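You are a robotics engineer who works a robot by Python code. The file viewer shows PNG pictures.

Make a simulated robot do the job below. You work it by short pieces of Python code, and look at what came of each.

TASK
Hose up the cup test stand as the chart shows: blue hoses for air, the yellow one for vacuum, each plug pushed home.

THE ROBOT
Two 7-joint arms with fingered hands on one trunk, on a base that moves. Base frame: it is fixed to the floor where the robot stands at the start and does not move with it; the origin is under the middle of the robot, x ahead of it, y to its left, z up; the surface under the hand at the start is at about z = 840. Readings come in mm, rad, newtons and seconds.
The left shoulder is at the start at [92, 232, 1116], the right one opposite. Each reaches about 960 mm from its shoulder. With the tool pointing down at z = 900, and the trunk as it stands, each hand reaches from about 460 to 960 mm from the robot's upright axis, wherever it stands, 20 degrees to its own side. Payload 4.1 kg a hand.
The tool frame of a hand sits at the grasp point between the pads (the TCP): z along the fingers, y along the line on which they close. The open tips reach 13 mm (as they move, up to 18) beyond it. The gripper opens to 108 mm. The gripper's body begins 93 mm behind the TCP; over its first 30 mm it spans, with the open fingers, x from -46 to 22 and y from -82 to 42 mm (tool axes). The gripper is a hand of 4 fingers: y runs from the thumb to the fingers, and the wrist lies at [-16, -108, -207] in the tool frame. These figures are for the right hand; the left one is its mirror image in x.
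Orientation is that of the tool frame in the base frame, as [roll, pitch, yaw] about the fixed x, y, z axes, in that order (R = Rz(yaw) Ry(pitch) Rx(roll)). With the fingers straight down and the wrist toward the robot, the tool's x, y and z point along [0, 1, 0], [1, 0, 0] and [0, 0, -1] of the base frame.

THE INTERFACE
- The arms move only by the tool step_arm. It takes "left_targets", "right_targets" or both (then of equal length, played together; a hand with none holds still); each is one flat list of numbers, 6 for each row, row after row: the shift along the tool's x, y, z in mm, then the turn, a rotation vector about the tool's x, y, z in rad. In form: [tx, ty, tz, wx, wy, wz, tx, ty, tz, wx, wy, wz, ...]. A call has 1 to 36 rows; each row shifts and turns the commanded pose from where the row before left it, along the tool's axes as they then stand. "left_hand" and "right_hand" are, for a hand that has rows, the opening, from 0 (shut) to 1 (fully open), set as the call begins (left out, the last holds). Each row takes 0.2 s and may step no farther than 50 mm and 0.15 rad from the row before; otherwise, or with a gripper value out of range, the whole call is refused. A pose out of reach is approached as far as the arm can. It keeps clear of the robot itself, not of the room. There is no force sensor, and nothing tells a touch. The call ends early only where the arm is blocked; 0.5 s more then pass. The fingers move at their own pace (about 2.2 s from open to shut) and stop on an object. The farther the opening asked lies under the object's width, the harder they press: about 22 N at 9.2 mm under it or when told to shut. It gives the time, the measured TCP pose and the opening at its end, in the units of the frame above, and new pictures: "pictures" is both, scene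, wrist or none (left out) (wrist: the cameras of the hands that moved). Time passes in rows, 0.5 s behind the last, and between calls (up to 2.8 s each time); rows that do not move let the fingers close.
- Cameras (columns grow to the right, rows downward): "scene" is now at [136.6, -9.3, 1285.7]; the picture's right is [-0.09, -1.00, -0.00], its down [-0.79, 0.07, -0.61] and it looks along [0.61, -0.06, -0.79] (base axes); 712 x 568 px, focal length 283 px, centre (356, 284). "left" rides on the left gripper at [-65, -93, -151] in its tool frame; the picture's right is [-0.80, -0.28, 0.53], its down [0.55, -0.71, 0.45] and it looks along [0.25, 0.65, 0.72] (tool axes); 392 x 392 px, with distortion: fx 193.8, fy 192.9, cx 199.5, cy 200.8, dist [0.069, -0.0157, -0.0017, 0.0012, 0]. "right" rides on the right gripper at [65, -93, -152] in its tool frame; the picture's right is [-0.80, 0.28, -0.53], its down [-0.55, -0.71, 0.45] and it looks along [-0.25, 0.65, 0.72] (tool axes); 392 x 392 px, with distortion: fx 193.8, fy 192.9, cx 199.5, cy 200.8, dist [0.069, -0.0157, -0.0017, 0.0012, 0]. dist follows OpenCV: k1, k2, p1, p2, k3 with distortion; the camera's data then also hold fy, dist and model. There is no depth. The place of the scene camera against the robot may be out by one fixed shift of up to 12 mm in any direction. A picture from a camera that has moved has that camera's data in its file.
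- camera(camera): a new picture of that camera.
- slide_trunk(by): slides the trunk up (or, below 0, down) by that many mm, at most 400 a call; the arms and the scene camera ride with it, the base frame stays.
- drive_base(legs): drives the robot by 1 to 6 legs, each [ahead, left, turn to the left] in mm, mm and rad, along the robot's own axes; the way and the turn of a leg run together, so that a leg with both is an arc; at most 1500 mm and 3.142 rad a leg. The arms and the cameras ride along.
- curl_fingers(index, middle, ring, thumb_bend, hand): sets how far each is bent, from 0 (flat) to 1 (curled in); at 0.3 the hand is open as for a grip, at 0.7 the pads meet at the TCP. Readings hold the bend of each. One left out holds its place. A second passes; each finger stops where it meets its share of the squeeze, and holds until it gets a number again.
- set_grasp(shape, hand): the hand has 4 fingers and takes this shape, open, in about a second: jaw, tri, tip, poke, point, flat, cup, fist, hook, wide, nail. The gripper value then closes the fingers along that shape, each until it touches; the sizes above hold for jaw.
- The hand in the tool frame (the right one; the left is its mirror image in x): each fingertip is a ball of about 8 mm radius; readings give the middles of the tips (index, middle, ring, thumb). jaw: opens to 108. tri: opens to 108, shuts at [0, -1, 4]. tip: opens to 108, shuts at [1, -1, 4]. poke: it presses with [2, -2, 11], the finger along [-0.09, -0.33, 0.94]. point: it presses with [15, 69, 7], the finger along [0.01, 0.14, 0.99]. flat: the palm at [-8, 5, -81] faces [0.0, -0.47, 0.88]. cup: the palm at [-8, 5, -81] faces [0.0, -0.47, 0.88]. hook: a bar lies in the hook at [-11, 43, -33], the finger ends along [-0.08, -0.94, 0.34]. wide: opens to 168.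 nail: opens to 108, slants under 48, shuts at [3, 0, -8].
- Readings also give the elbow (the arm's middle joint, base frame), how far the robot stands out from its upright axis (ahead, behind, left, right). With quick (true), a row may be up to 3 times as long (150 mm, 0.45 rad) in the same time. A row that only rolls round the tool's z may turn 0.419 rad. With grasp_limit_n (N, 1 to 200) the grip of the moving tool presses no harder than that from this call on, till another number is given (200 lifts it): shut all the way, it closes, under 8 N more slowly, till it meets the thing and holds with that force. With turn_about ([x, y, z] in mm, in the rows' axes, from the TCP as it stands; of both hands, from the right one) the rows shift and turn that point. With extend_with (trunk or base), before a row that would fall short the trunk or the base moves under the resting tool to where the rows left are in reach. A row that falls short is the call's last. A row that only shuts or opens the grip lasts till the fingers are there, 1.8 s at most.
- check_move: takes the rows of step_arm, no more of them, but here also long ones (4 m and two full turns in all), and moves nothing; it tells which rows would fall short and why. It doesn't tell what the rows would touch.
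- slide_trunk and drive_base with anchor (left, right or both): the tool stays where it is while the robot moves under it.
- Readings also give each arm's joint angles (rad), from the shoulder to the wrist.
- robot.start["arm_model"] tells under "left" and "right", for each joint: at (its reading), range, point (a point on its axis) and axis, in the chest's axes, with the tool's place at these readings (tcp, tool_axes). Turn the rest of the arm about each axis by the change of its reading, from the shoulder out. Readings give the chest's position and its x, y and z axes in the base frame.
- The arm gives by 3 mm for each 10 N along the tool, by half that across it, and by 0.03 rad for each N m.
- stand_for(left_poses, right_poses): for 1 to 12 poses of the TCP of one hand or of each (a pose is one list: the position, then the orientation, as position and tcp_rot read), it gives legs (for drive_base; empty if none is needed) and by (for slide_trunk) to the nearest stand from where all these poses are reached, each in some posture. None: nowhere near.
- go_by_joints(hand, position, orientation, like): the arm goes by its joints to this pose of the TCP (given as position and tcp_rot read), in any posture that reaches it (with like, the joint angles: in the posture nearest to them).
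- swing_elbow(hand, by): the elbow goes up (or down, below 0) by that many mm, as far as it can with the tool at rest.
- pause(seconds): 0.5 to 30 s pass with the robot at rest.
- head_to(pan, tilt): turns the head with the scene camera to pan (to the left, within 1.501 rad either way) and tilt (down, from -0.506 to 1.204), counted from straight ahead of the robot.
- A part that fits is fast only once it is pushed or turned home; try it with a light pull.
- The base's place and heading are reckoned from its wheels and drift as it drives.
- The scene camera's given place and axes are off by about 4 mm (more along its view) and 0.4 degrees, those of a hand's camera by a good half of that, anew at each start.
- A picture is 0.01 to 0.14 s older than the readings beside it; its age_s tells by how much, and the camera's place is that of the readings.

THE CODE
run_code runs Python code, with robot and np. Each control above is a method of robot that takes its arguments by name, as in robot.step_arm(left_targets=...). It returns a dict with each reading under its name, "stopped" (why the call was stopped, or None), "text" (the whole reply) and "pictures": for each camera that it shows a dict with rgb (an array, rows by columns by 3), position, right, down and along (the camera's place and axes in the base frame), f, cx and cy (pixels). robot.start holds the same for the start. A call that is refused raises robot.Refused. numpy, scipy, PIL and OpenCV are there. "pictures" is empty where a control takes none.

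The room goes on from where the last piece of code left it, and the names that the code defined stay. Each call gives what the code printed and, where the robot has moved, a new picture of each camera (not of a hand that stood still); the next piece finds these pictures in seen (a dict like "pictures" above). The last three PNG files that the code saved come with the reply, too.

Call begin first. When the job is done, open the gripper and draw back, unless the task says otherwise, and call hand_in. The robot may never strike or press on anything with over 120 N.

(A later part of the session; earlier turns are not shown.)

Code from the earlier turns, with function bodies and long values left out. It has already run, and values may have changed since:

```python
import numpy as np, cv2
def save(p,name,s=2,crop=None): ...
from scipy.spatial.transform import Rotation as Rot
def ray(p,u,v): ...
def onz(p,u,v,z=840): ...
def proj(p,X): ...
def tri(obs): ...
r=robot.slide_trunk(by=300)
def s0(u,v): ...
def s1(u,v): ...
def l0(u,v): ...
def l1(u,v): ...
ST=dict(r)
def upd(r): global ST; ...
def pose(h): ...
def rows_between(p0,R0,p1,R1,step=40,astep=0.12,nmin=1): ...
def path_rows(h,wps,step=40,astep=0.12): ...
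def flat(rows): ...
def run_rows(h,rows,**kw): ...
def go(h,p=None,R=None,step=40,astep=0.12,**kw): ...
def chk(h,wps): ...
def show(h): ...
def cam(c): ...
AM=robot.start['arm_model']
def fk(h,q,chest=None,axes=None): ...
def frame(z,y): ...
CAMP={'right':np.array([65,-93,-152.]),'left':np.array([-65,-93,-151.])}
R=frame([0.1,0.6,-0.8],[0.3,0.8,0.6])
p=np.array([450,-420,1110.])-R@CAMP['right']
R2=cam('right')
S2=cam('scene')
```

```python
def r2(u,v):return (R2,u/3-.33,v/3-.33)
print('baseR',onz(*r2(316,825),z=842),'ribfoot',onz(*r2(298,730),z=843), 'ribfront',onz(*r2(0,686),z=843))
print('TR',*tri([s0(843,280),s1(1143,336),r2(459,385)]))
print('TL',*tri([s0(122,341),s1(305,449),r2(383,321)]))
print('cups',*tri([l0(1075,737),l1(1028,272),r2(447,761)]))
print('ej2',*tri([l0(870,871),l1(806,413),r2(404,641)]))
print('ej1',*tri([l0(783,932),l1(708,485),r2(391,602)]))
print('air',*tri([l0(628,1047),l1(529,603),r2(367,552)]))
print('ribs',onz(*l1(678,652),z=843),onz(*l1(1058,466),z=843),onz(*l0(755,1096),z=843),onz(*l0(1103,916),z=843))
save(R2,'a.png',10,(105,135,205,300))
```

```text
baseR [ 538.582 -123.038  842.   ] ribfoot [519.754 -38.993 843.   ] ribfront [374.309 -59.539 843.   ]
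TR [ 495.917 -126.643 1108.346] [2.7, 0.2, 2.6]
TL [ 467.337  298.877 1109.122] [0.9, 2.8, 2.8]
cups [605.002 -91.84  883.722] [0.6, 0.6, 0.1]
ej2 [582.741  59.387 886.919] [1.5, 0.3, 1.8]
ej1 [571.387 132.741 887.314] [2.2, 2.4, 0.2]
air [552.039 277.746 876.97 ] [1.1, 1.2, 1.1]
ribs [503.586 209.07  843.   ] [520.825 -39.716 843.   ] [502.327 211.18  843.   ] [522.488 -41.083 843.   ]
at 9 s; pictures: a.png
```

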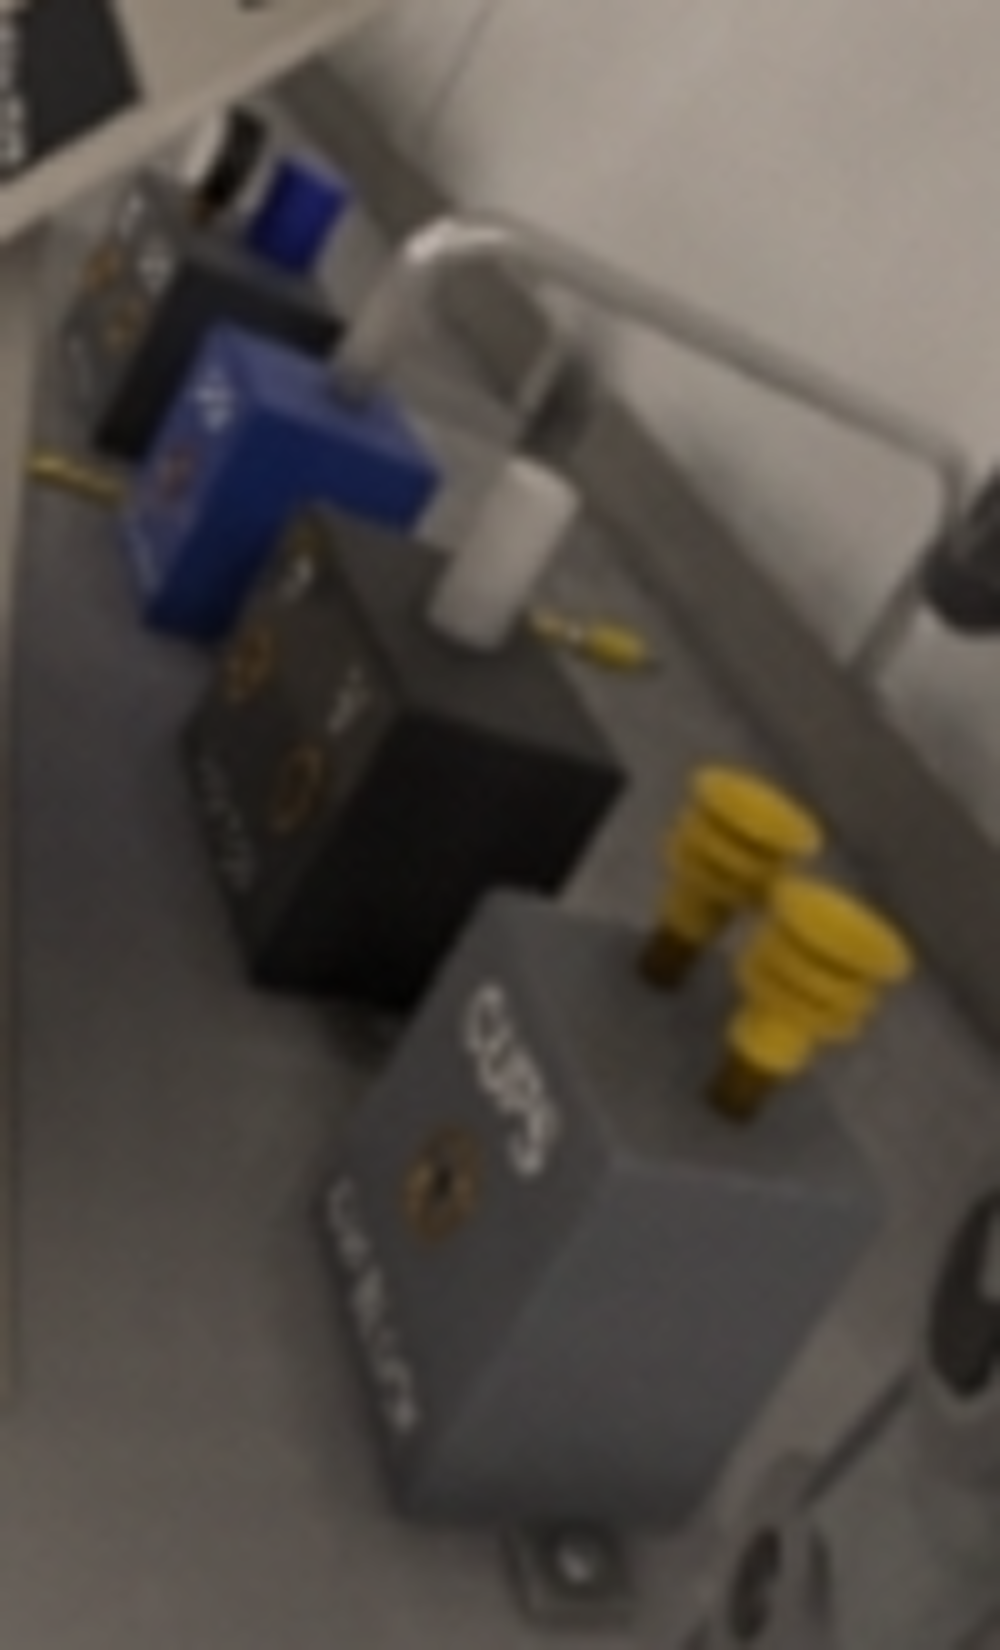

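```python
e1=np.array([-0.074,0.997,0]);e2=np.array([0.487,0.036,0.873]);nb=np.cross(e1,e2);print(nb)
BR=np.array([346,-139,843.]);Rg=frame(e1,nb);print(Rg)
g=BR+160*e2+22*e1;print(g)
print(chk('right',[(g-110*e1+[0,0,40],Rg),(g-70*e1,Rg),(g,Rg)]))
```

```text
[ 0.87   0.065 -0.488]
[[ 0.487  0.87  -0.074]
 [ 0.036  0.065  0.997]
 [ 0.873 -0.488  0.   ]]
[ 422.292 -111.306  982.68 ]
every row is in reach
right fingertips at the last pose, as now bent (base frame): [[480.0, -103.0, 961.0], [472.0, -103.0, 943.0], [464.0, -108.0, 928.0], [366.0, -114.0, 1006.0]]
at 9 s; pictures: scene
```

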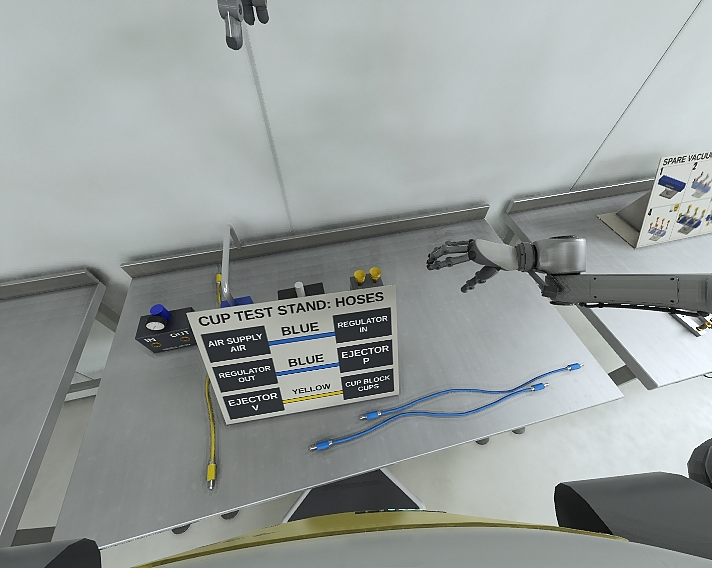

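```python
run_rows('right',path_rows('right',[(g-130*e1+[0,0,40],Rg),(g-70*e1,Rg)],step=30),right_hand=0.6);show('right')
R3=cam('right');save(R3,'a.png',3);S3=cam('scene');save(S3,'b.png',2)
print(fk('right',ST['right_joint angles'])[2])
```

```text
right p [ 428.1 -181.4  982.8] rpy [-1.558 -1.065  0.063] gap 64.1 q [0.52, 1.246, -1.58, 2.053, 1.168, 0.447, 1.58] elb [204.5, -582.3, 1276.9] chest [5.0, -1.9, 1393.4]
[[  71.586 -166.207 1393.686]
 [  82.458 -238.949 1396.444]
 [ 115.82  -345.242 1368.291]
 [ 206.074 -582.112 1275.781]
 [ 242.69  -524.839 1188.981]
 [ 339.621 -394.649 1020.685]
 [ 365.222 -348.621 1004.98 ]]
at 14 s; pictures: scene, right, a.png, b.png
```

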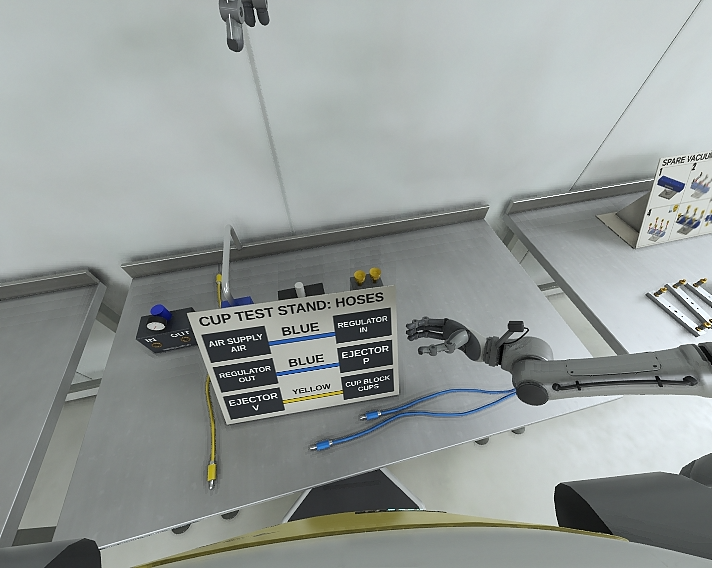

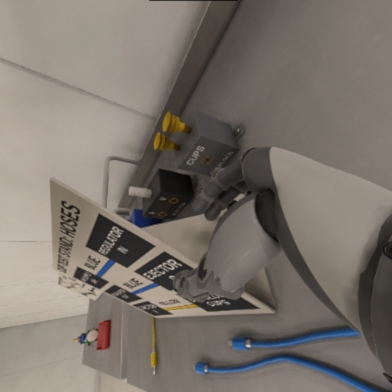

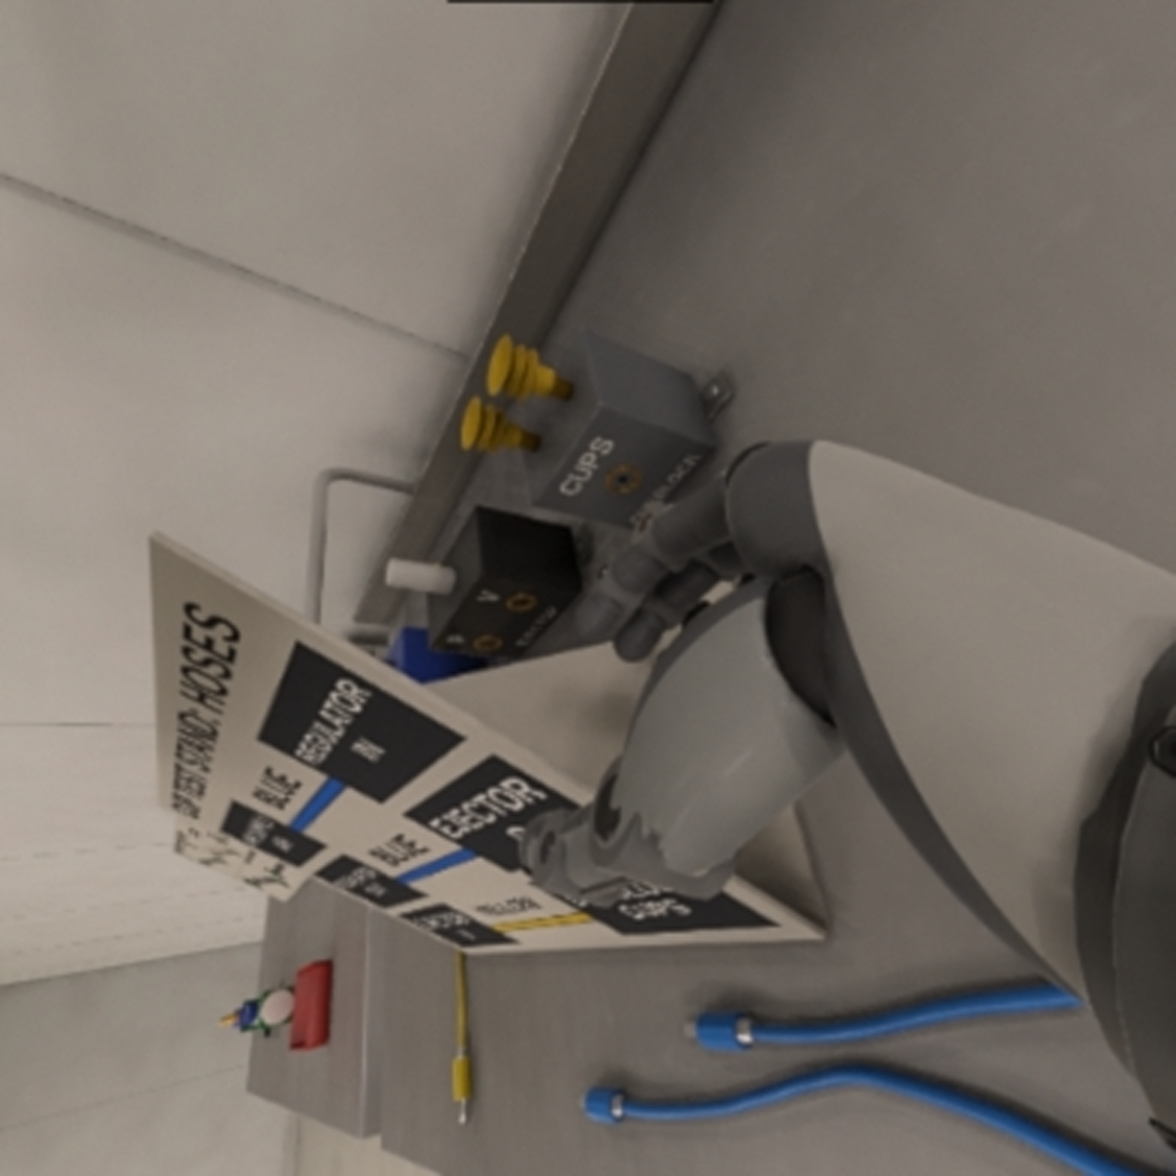

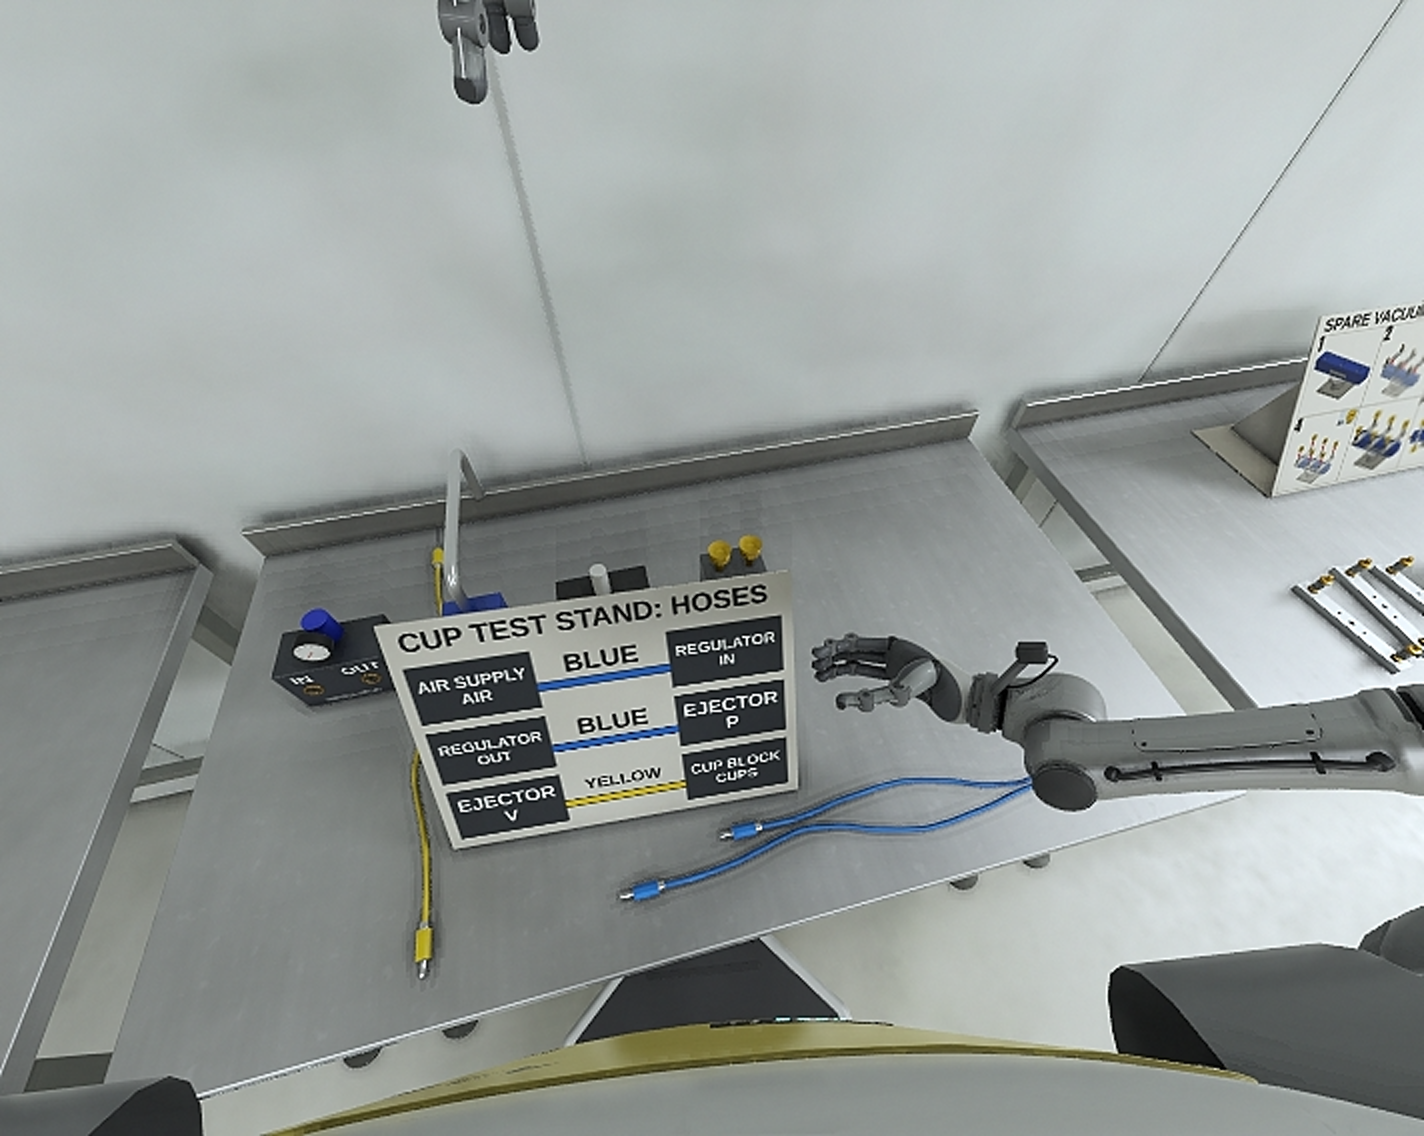

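```python
def r3(u,v):return (R3,u/3-.33,v/3-.33)
TRc,e=tri([r2(459,385),r3(152,534),s0(843,280)]);print(TRc,e)
print(tri([r2(459,385),r3(152,534)]))
BRc,e=tri([r3(825,937),s0(841,682),s1(1156,775)]);print(BRc,e, onz(*r3(825,937),z=842))
print('cups',*tri([r2(447,761),r3(622,479)]),*tri([l0(1075,737),r3(622,479)]))
print('V',*tri([l0(870,871),r2(404,641),r3(521,601)]))
print('P',*tri([l0(783,932),r2(391,602),r3(488,643)]))
for X in (TRc,BRc): print((X-g)@Rg)
```

```text
[ 497.147 -127.295 1106.92 ] [2.5, 2.4, 3.5]
(array([ 493.987, -134.526, 1105.09 ]), [1.1, 1.1])
[ 346.68  -137.743  841.939] [2.4, 2.1, 0.4] [ 348.685 -136.21   842.   ]
cups [ 599.13  -104.286  893.006] [0.6, 0.6] [606.866 -92.983 884.73 ] [1.8, 1.8]
V [583.804  58.637 886.031] [0.7, 3.1, 2.8]
P [573.423 131.819 885.47 ] [0.4, 2.7, 2.9]
[144.294   3.465 -21.486]
[-160.597    1.191  -20.767]
at 14 s; pictures: none, as the robot has not moved
```

```python
g2=g+3.5*nb
go('right',g2,Rg,step=20)
def grip(h,val,n=1,**kw):
    r=upd(robot.step_arm(**{h+'_targets':[0.]*6*n,h+'_hand':val},**kw));return r
grip('right',0.0,n=10,grasp_limit_n=6);show('right');print(ST['right_fingertips'])
Sa=cam('scene');Ra=cam('right')
go('right',pose('right')[0]-8*e1,None,step=2);show('right');print(ST['right_fingertips'])
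Sb=cam('scene');Rb=cam('right')
save(np.hstack([Ra['rgb'],Rb['rgb']]),'a.png',2)
save(np.vstack([S3['rgb'][270:440,170:500],Sa['rgb'][270:440,170:500],Sb['rgb'][270:440,170:500]]),'b.png',3)
```

```text
right p [ 426.3 -109.6  981.2] rpy [-1.578 -1.066  0.083] gap 0.0 q [0.447, 1.127, -1.363, 2.14, 1.707, 0.243, 1.04] elb [206.7, -558.9, 1231.9] chest [4.8, -1.2, 1393.5]
[[7.8, 3.8, 4.0], [-9.9, 4.3, 3.9], [-27.5, 3.3, 1.3], [0.8, -11.9, 2.6]]
right p [ 426.1 -117.4  981.4] rpy [-1.578 -1.066  0.083] gap 0.0 q [0.424, 1.14, -1.353, 2.133, 1.611, 0.239, 1.126] elb [198.3, -564.1, 1230.5] chest [4.6, -1.2, 1393.5]
[[8.9, 3.5, 3.9], [-9.9, 4.3, 3.9], [-28.9, 3.5, 0.0], [1.0, -11.5, 3.2]]
at 21 s; pictures: scene, right, a.png, b.png
```

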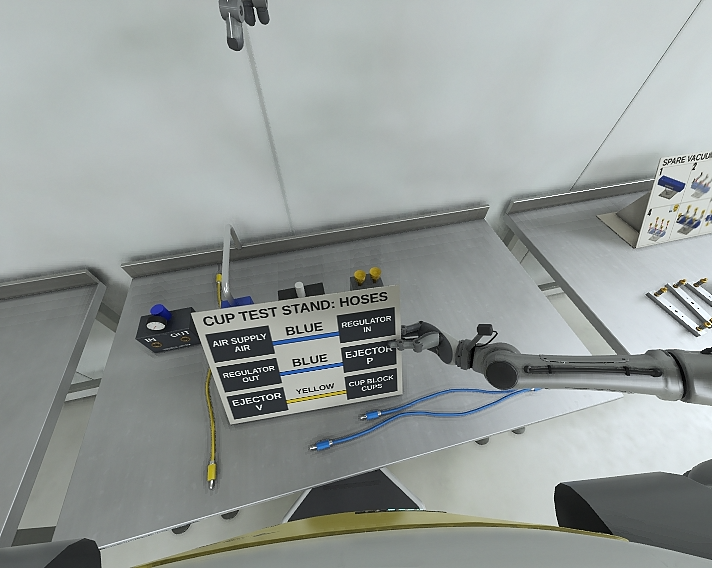

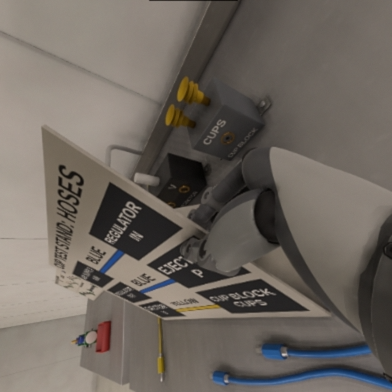

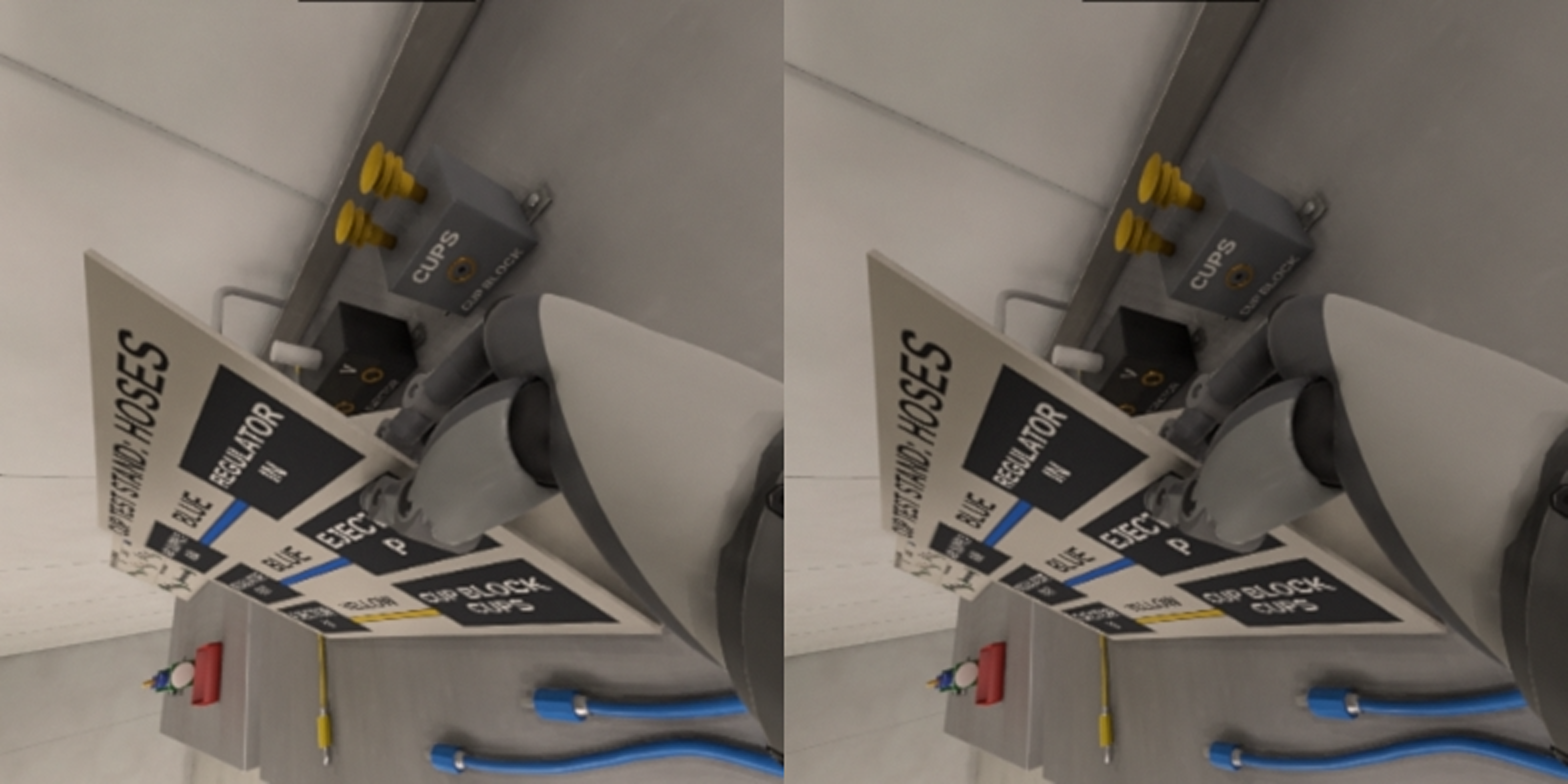

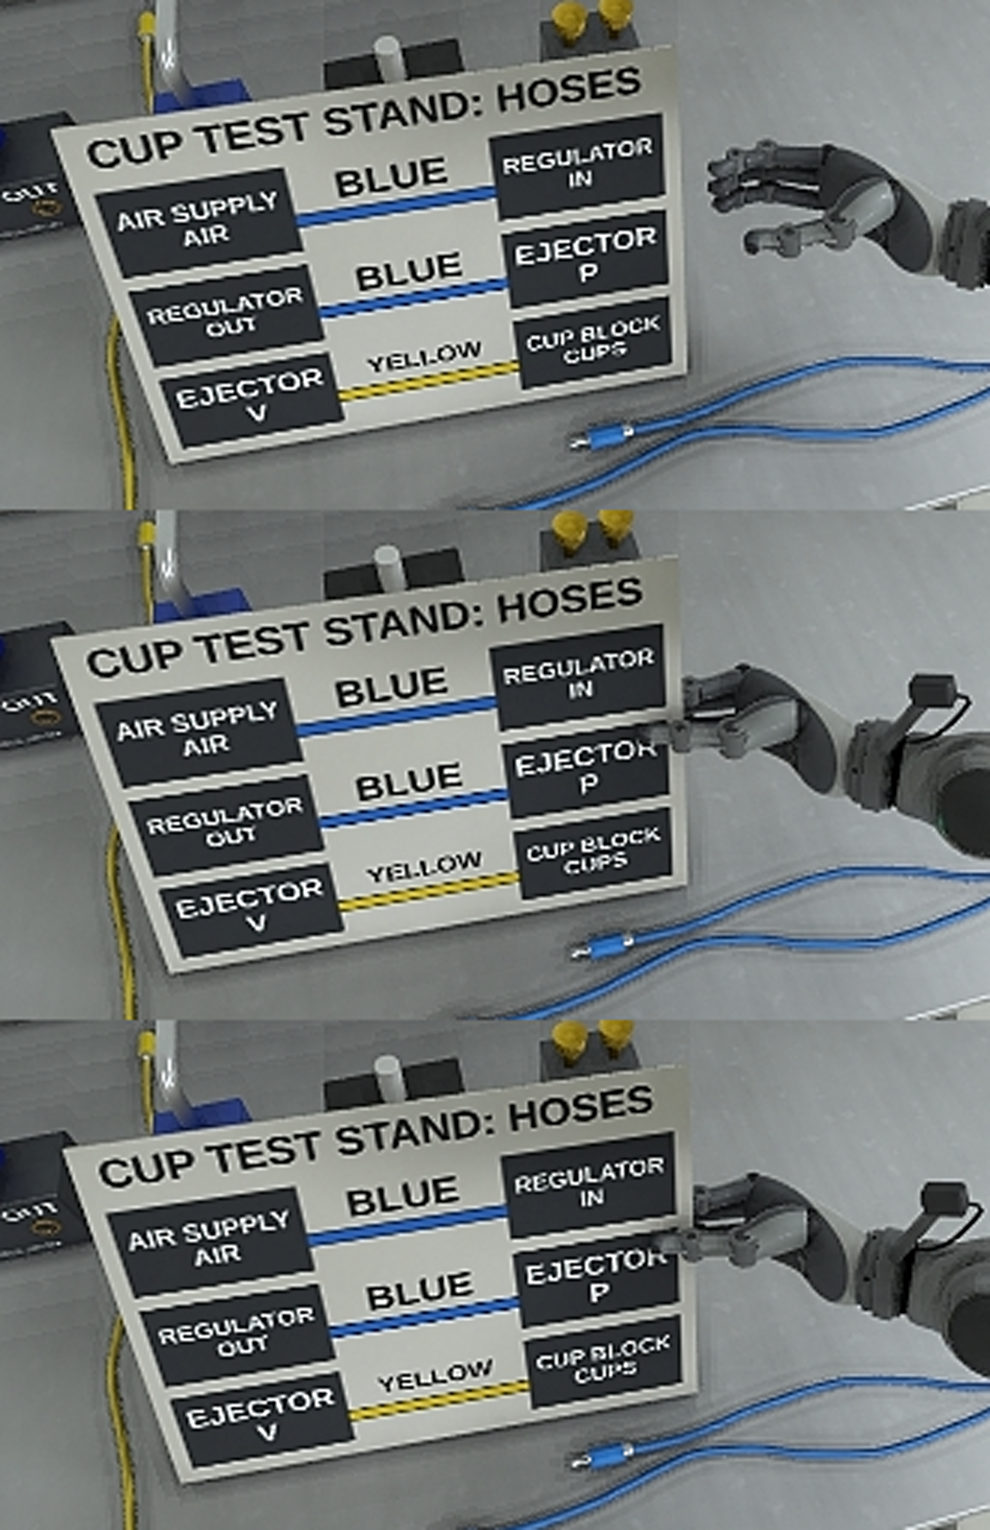

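```python
ang=np.radians(8.5);U=np.array([np.cos(ang),np.sin(ang),0]);V=np.array([-np.sin(ang),np.cos(ang),0]);W=np.array([0,0,1.]);F=np.stack([U,V,W],1)
def uv(X):return np.array(X)@F
def xy(u,v,z):return F@np.array([u,v,z],float)
def Rz(deg):return Rot.from_euler('z',deg,degrees=True).as_matrix()
CH_home_grip=(g2.copy(),Rg.copy())
grip('right',0.0,n=3,grasp_limit_n=18)
p0,R0=pose('right');a=uv(p0);print(a)
wps=[(xy(a[0]+35,a[1]-150,a[2]),Rz(4)@R0),(xy(a[0]+35,a[1]-490,a[2]),Rz(4)@R0),(xy(a[0]+300,a[1]-520,a[2]),Rz(4)@R0)]
print(chk('right',wps))
run_rows('right',path_rows('right',wps[:1],step=10));show('right');print(ST['right_fingertips'])
```

```text
[ 404.067 -179.092  981.5  ]
right hand would fall short: row 2, 3 (row 2: the arm is stretched; short by 79.0 mm and 0.0 rad; no clear posture reaches the last pose from here; it does with the base 141.0 mm ahead and -141.0 to the left and the trunk moved by -300.0; with extend_with the robot looks for a place from which the rows are in reach)
right fingertips at the last pose, as now bent (base frame): [[807.0, -583.0, 984.0], [799.0, -584.0, 969.0], [791.0, -589.0, 954.0], [792.0, -586.0, 985.0]]
right p [ 484.5 -261.2  981.2] rpy [-1.577 -1.062  0.157] gap 0.0 q [0.75, 1.253, -1.848, 1.721, 0.789, 0.733, 2.075] elb [244.3, -573.8, 1307.8] chest [6.4, -2.0, 1392.8]
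[[9.2, 2.8, 3.5], [-10.7, 3.7, 4.8], [-27.5, 4.1, 0.5], [1.0, -11.5, 3.2]]
at 26 s; pictures: scene, right
```

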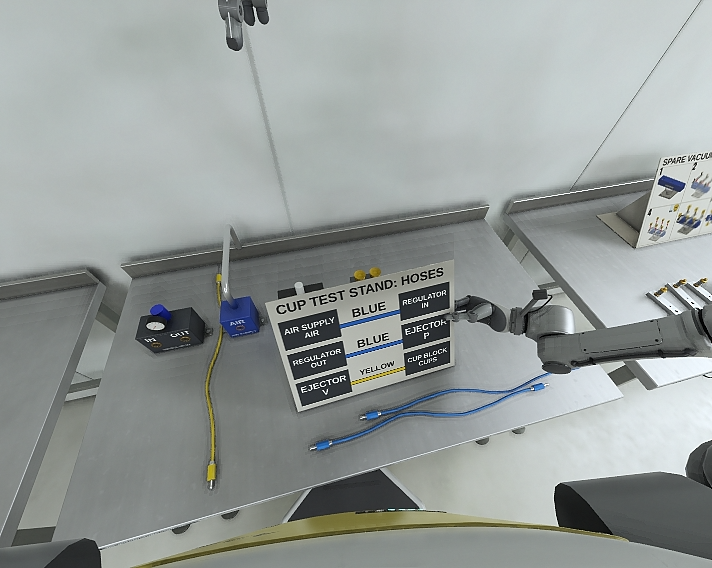

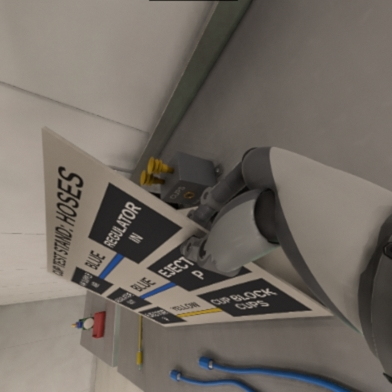

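```python
upd(robot.slide_trunk(by=-220,anchor='right'));show('right');show('left')
wps=[(xy(a[0]+35,a[1]-480,a[2]),Rz(4)@R0),(xy(a[0]+200,a[1]-510,a[2]),Rz(4)@R0)]
print(chk('right',wps))
```

```text
right p [ 485.  -261.3  981.3] rpy [-1.58  -1.062  0.159] gap 0.0 q [1.075, 1.672, -1.857, 2.155, 0.632, 0.562, 2.412] elb [177.9, -608.2, 1238.8] chest [5.4, -1.7, 1172.9]
left p [ 596.5   69.2 1280.9] rpy [-3.139 -0.003  1.572] gap 107.4 q [1.648, 0.764, -0.716, 1.953, 1.306, -2.018, 1.368] elb [438.7, 363.1, 1291.9] chest [5.4, -1.7, 1172.9]
right hand would fall short: row 2 (row 2: joint 3 at its end (1 is at the shoulder); short by 116.0 mm and 0.0 rad; no clear posture reaches the last pose from here; it does with the base 0.0 mm ahead and -200.0 to the left; with extend_with the robot looks for a place from which the rows are in reach)
right fingertips at the last pose, as now bent (base frame): [[703.0, -589.0, 986.0], [694.0, -590.0, 970.0], [686.0, -595.0, 955.0], [687.0, -592.0, 986.0]]
at 30 s; pictures: scene, left
```

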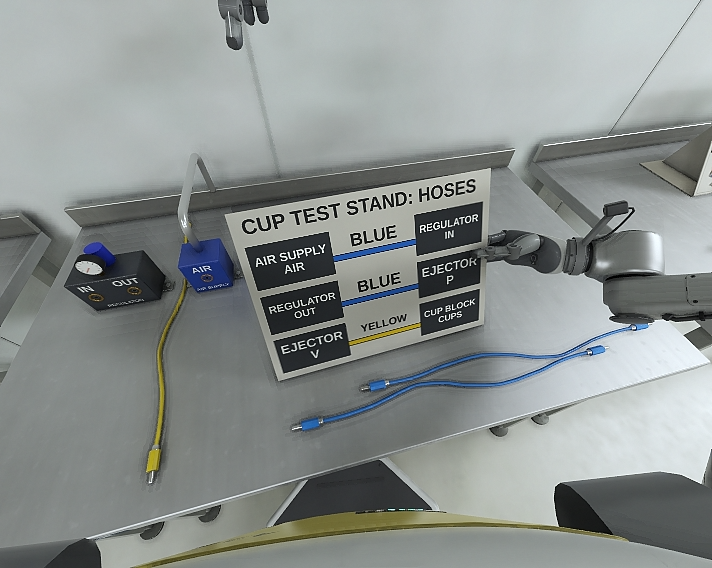

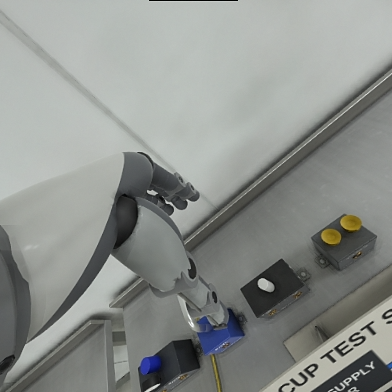

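```python
run_rows('right',path_rows('right',wps[:1],step=12));show('right');print(ST['right_fingertips'])
print(chk('right',[(xy(a[0]+150,a[1]-480,a[2]),Rz(4)@R0)]))
print(chk('right',[(xy(a[0]+100,a[1]-500,a[2]),Rz(4)@R0)]))
save(cam('scene'),'a.png',2)
```

```text
right p [ 529.5 -587.2  980.2] rpy [-1.578 -1.065  0.149] gap 0.0 q [0.927, 1.442, -1.972, 0.831, 0.499, 1.63, 2.794] elb [224.9, -594.1, 1170.0] chest [4.9, -1.7, 1176.3]
[[9.2, 2.8, 3.5], [-10.7, 3.7, 4.8], [-26.5, 3.5, 0.2], [1.0, -11.5, 3.2]]
right hand would fall short: row 1 (row 1: joint 3 at its end (1 is at the shoulder); short by 48.0 mm and 0.0 rad; no clear posture reaches the last pose from here; it does with the base 71.0 mm ahead and -71.0 to the left; it does with the tool turned by [0.14, 0.017, -0.506] rad about the base axes; with extend_with the robot looks for a place from which the rows are in reach)
right fingertips at the last pose, as now bent (base frame): [[651.0, -565.0, 988.0], [642.0, -566.0, 971.0], [635.0, -571.0, 956.0], [636.0, -568.0, 987.0]]
right hand would fall short: row 1 (row 1: joint 3 at its end (1 is at the shoulder); short by 24.0 mm and 0.0 rad; the last pose is in reach with the trunk moved by -100.0 mm; with extend_with the robot looks for a place from which the rows are in reach)
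right fingertips at the last pose, as now bent (base frame): [[605.0, -592.0, 988.0], [596.0, -593.0, 971.0], [588.0, -598.0, 956.0], [589.0, -595.0, 987.0]]
at 36 s; pictures: scene, right, a.png
```

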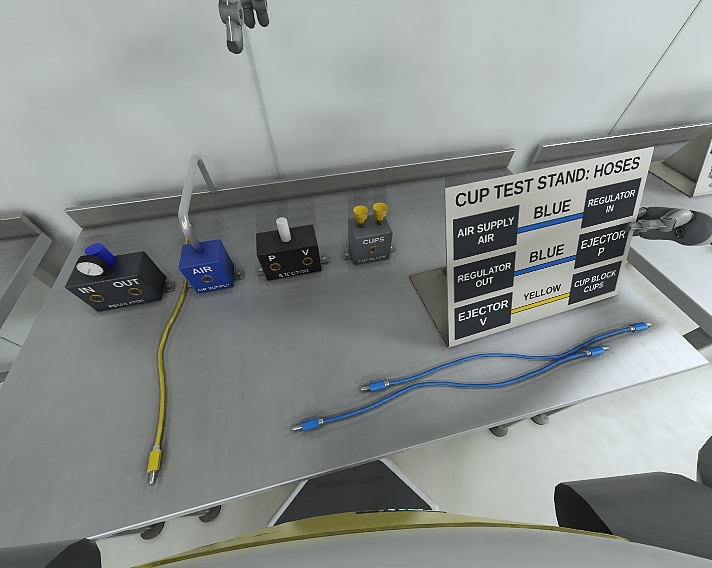

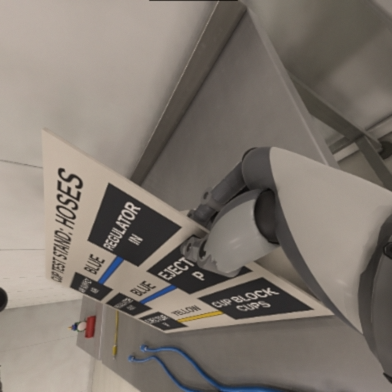

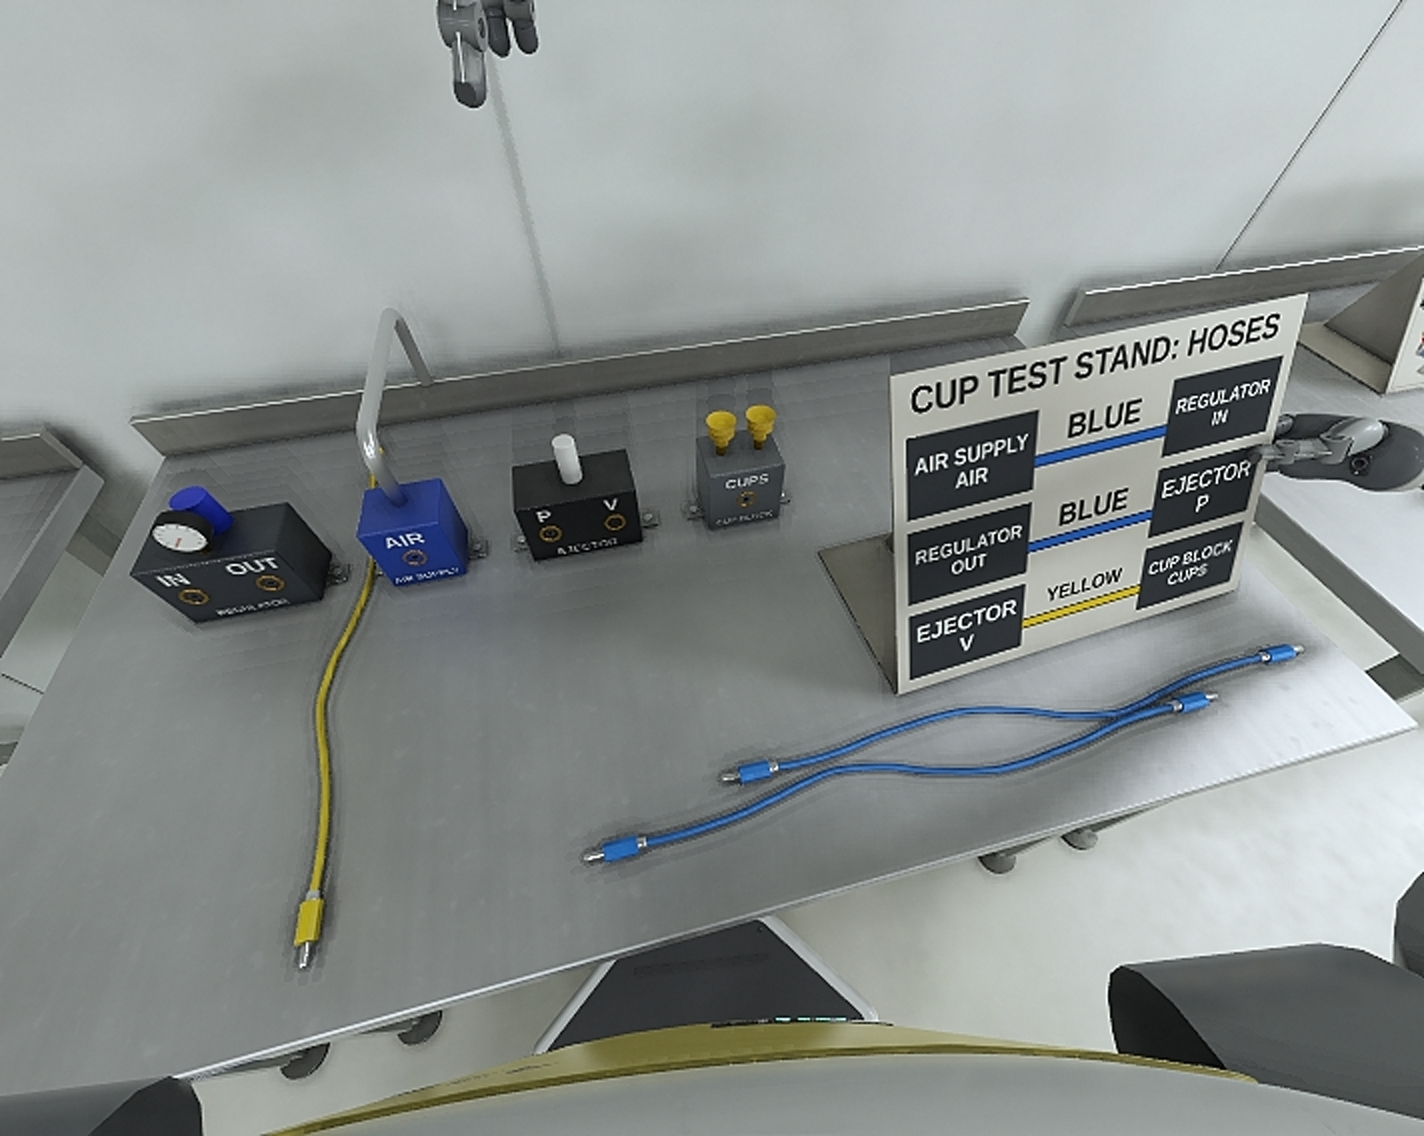

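```python
pk=xy(a[0]+130,a[1]-470,a[2]);Rk=Rz(4-27)@R0
print(chk('right',[(xy(a[0]+35,a[1]-480,a[2]),Rz(4-15)@R0),(pk,Rk)]))
S4=cam('scene')
for n,(u,v) in dict(fr=(1420,725),br=(1015,335),bl=(163,455),f1=(180,1078),l1=(0,775)).items():print(n,uv(onz(S4,u/2,v/2)))
```

```text
every row is in reach
right fingertips at the last pose, as now bent (base frame): [[632.0, -561.0, 988.0], [623.0, -558.0, 971.0], [614.0, -559.0, 956.0], [616.0, -557.0, 988.0]]
fr [ 179.269 -748.646  840.   ]
br [ 899.389 -756.491  840.   ]
bl [908.289 571.704 840.   ]
f1 [183.356 340.658 840.   ]
l1 [453.681 568.855 840.   ]
at 36 s; pictures: scene
```

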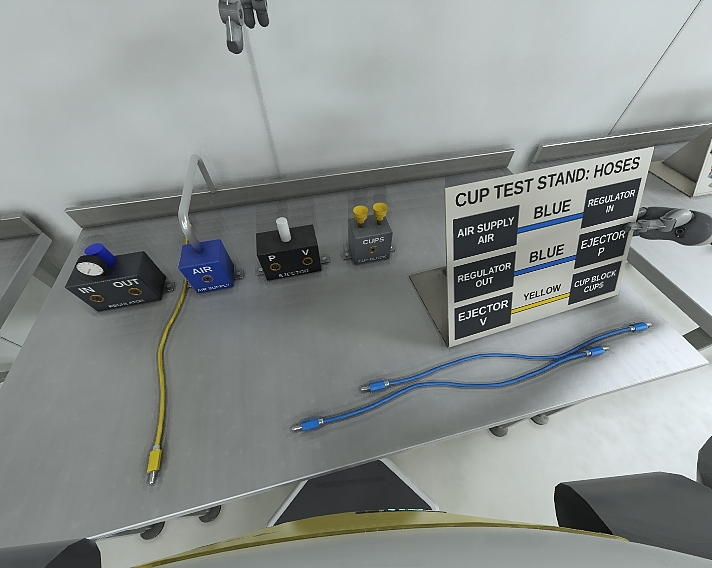

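```python
run_rows('right',path_rows('right',[(xy(a[0]+35,a[1]-480,a[2]),Rz(4-15)@R0),(pk,Rk)],step=8,astep=0.02));show('right');print(ST['right_fingertips'])
```

```text
right p [ 625.5 -562.7  981.5] rpy [-1.57  -1.07  -0.328] gap 0.0 q [1.014, 1.585, -1.881, 1.339, 0.771, 0.932, 2.728] elb [198.8, -601.1, 1213.7] chest [4.2, -1.5, 1173.6]
[[9.0, 3.7, 4.5], [-10.7, 3.7, 4.8], [-26.5, 3.5, 0.2], [1.4, -9.4, 2.4]]
at 42 s; pictures: scene, right
```

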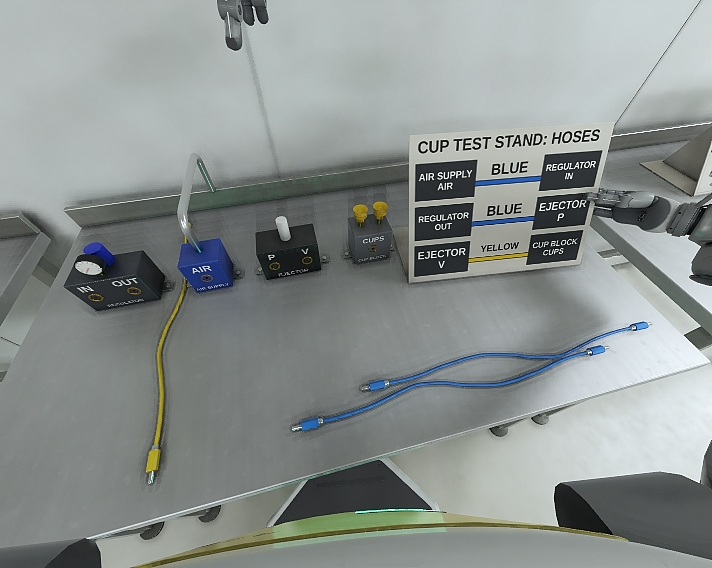

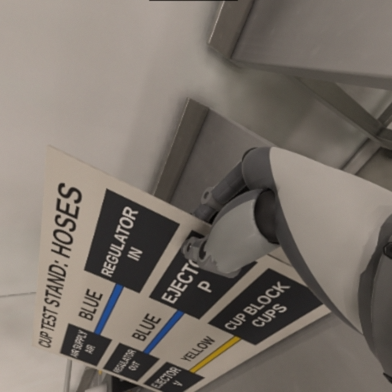

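```python
CH_park=pose('right')
grip('right',0.5,n=4)
p,R=pose('right')
print(chk('right',[(p-60*R[:,2],R),(p-60*R[:,2]+[-150,0,30],R)]))
run_rows('right',path_rows('right',[(p-60*R[:,2],R),(p-60*R[:,2]+[-150,0,30],R)],step=20));show('right')
S5=cam('scene');save(S5,'a.png',3,(330,100,712,330))
```

```text
every row is in reach
right fingertips at the last pose, as now bent (base frame): [[488.0, -627.0, 1003.0], [481.0, -624.0, 986.0], [471.0, -625.0, 971.0], [425.0, -607.0, 1026.0]]
right p [ 453.5 -620.6 1012.6] rpy [-1.568 -1.066 -0.336] gap 54.1 q [0.899, 1.911, -1.97, 1.538, 0.726, 1.148, 2.627] elb [89.7, -609.5, 1275.5] chest [3.6, -2.5, 1170.3]
at 47 s; pictures: scene, right, a.png
```

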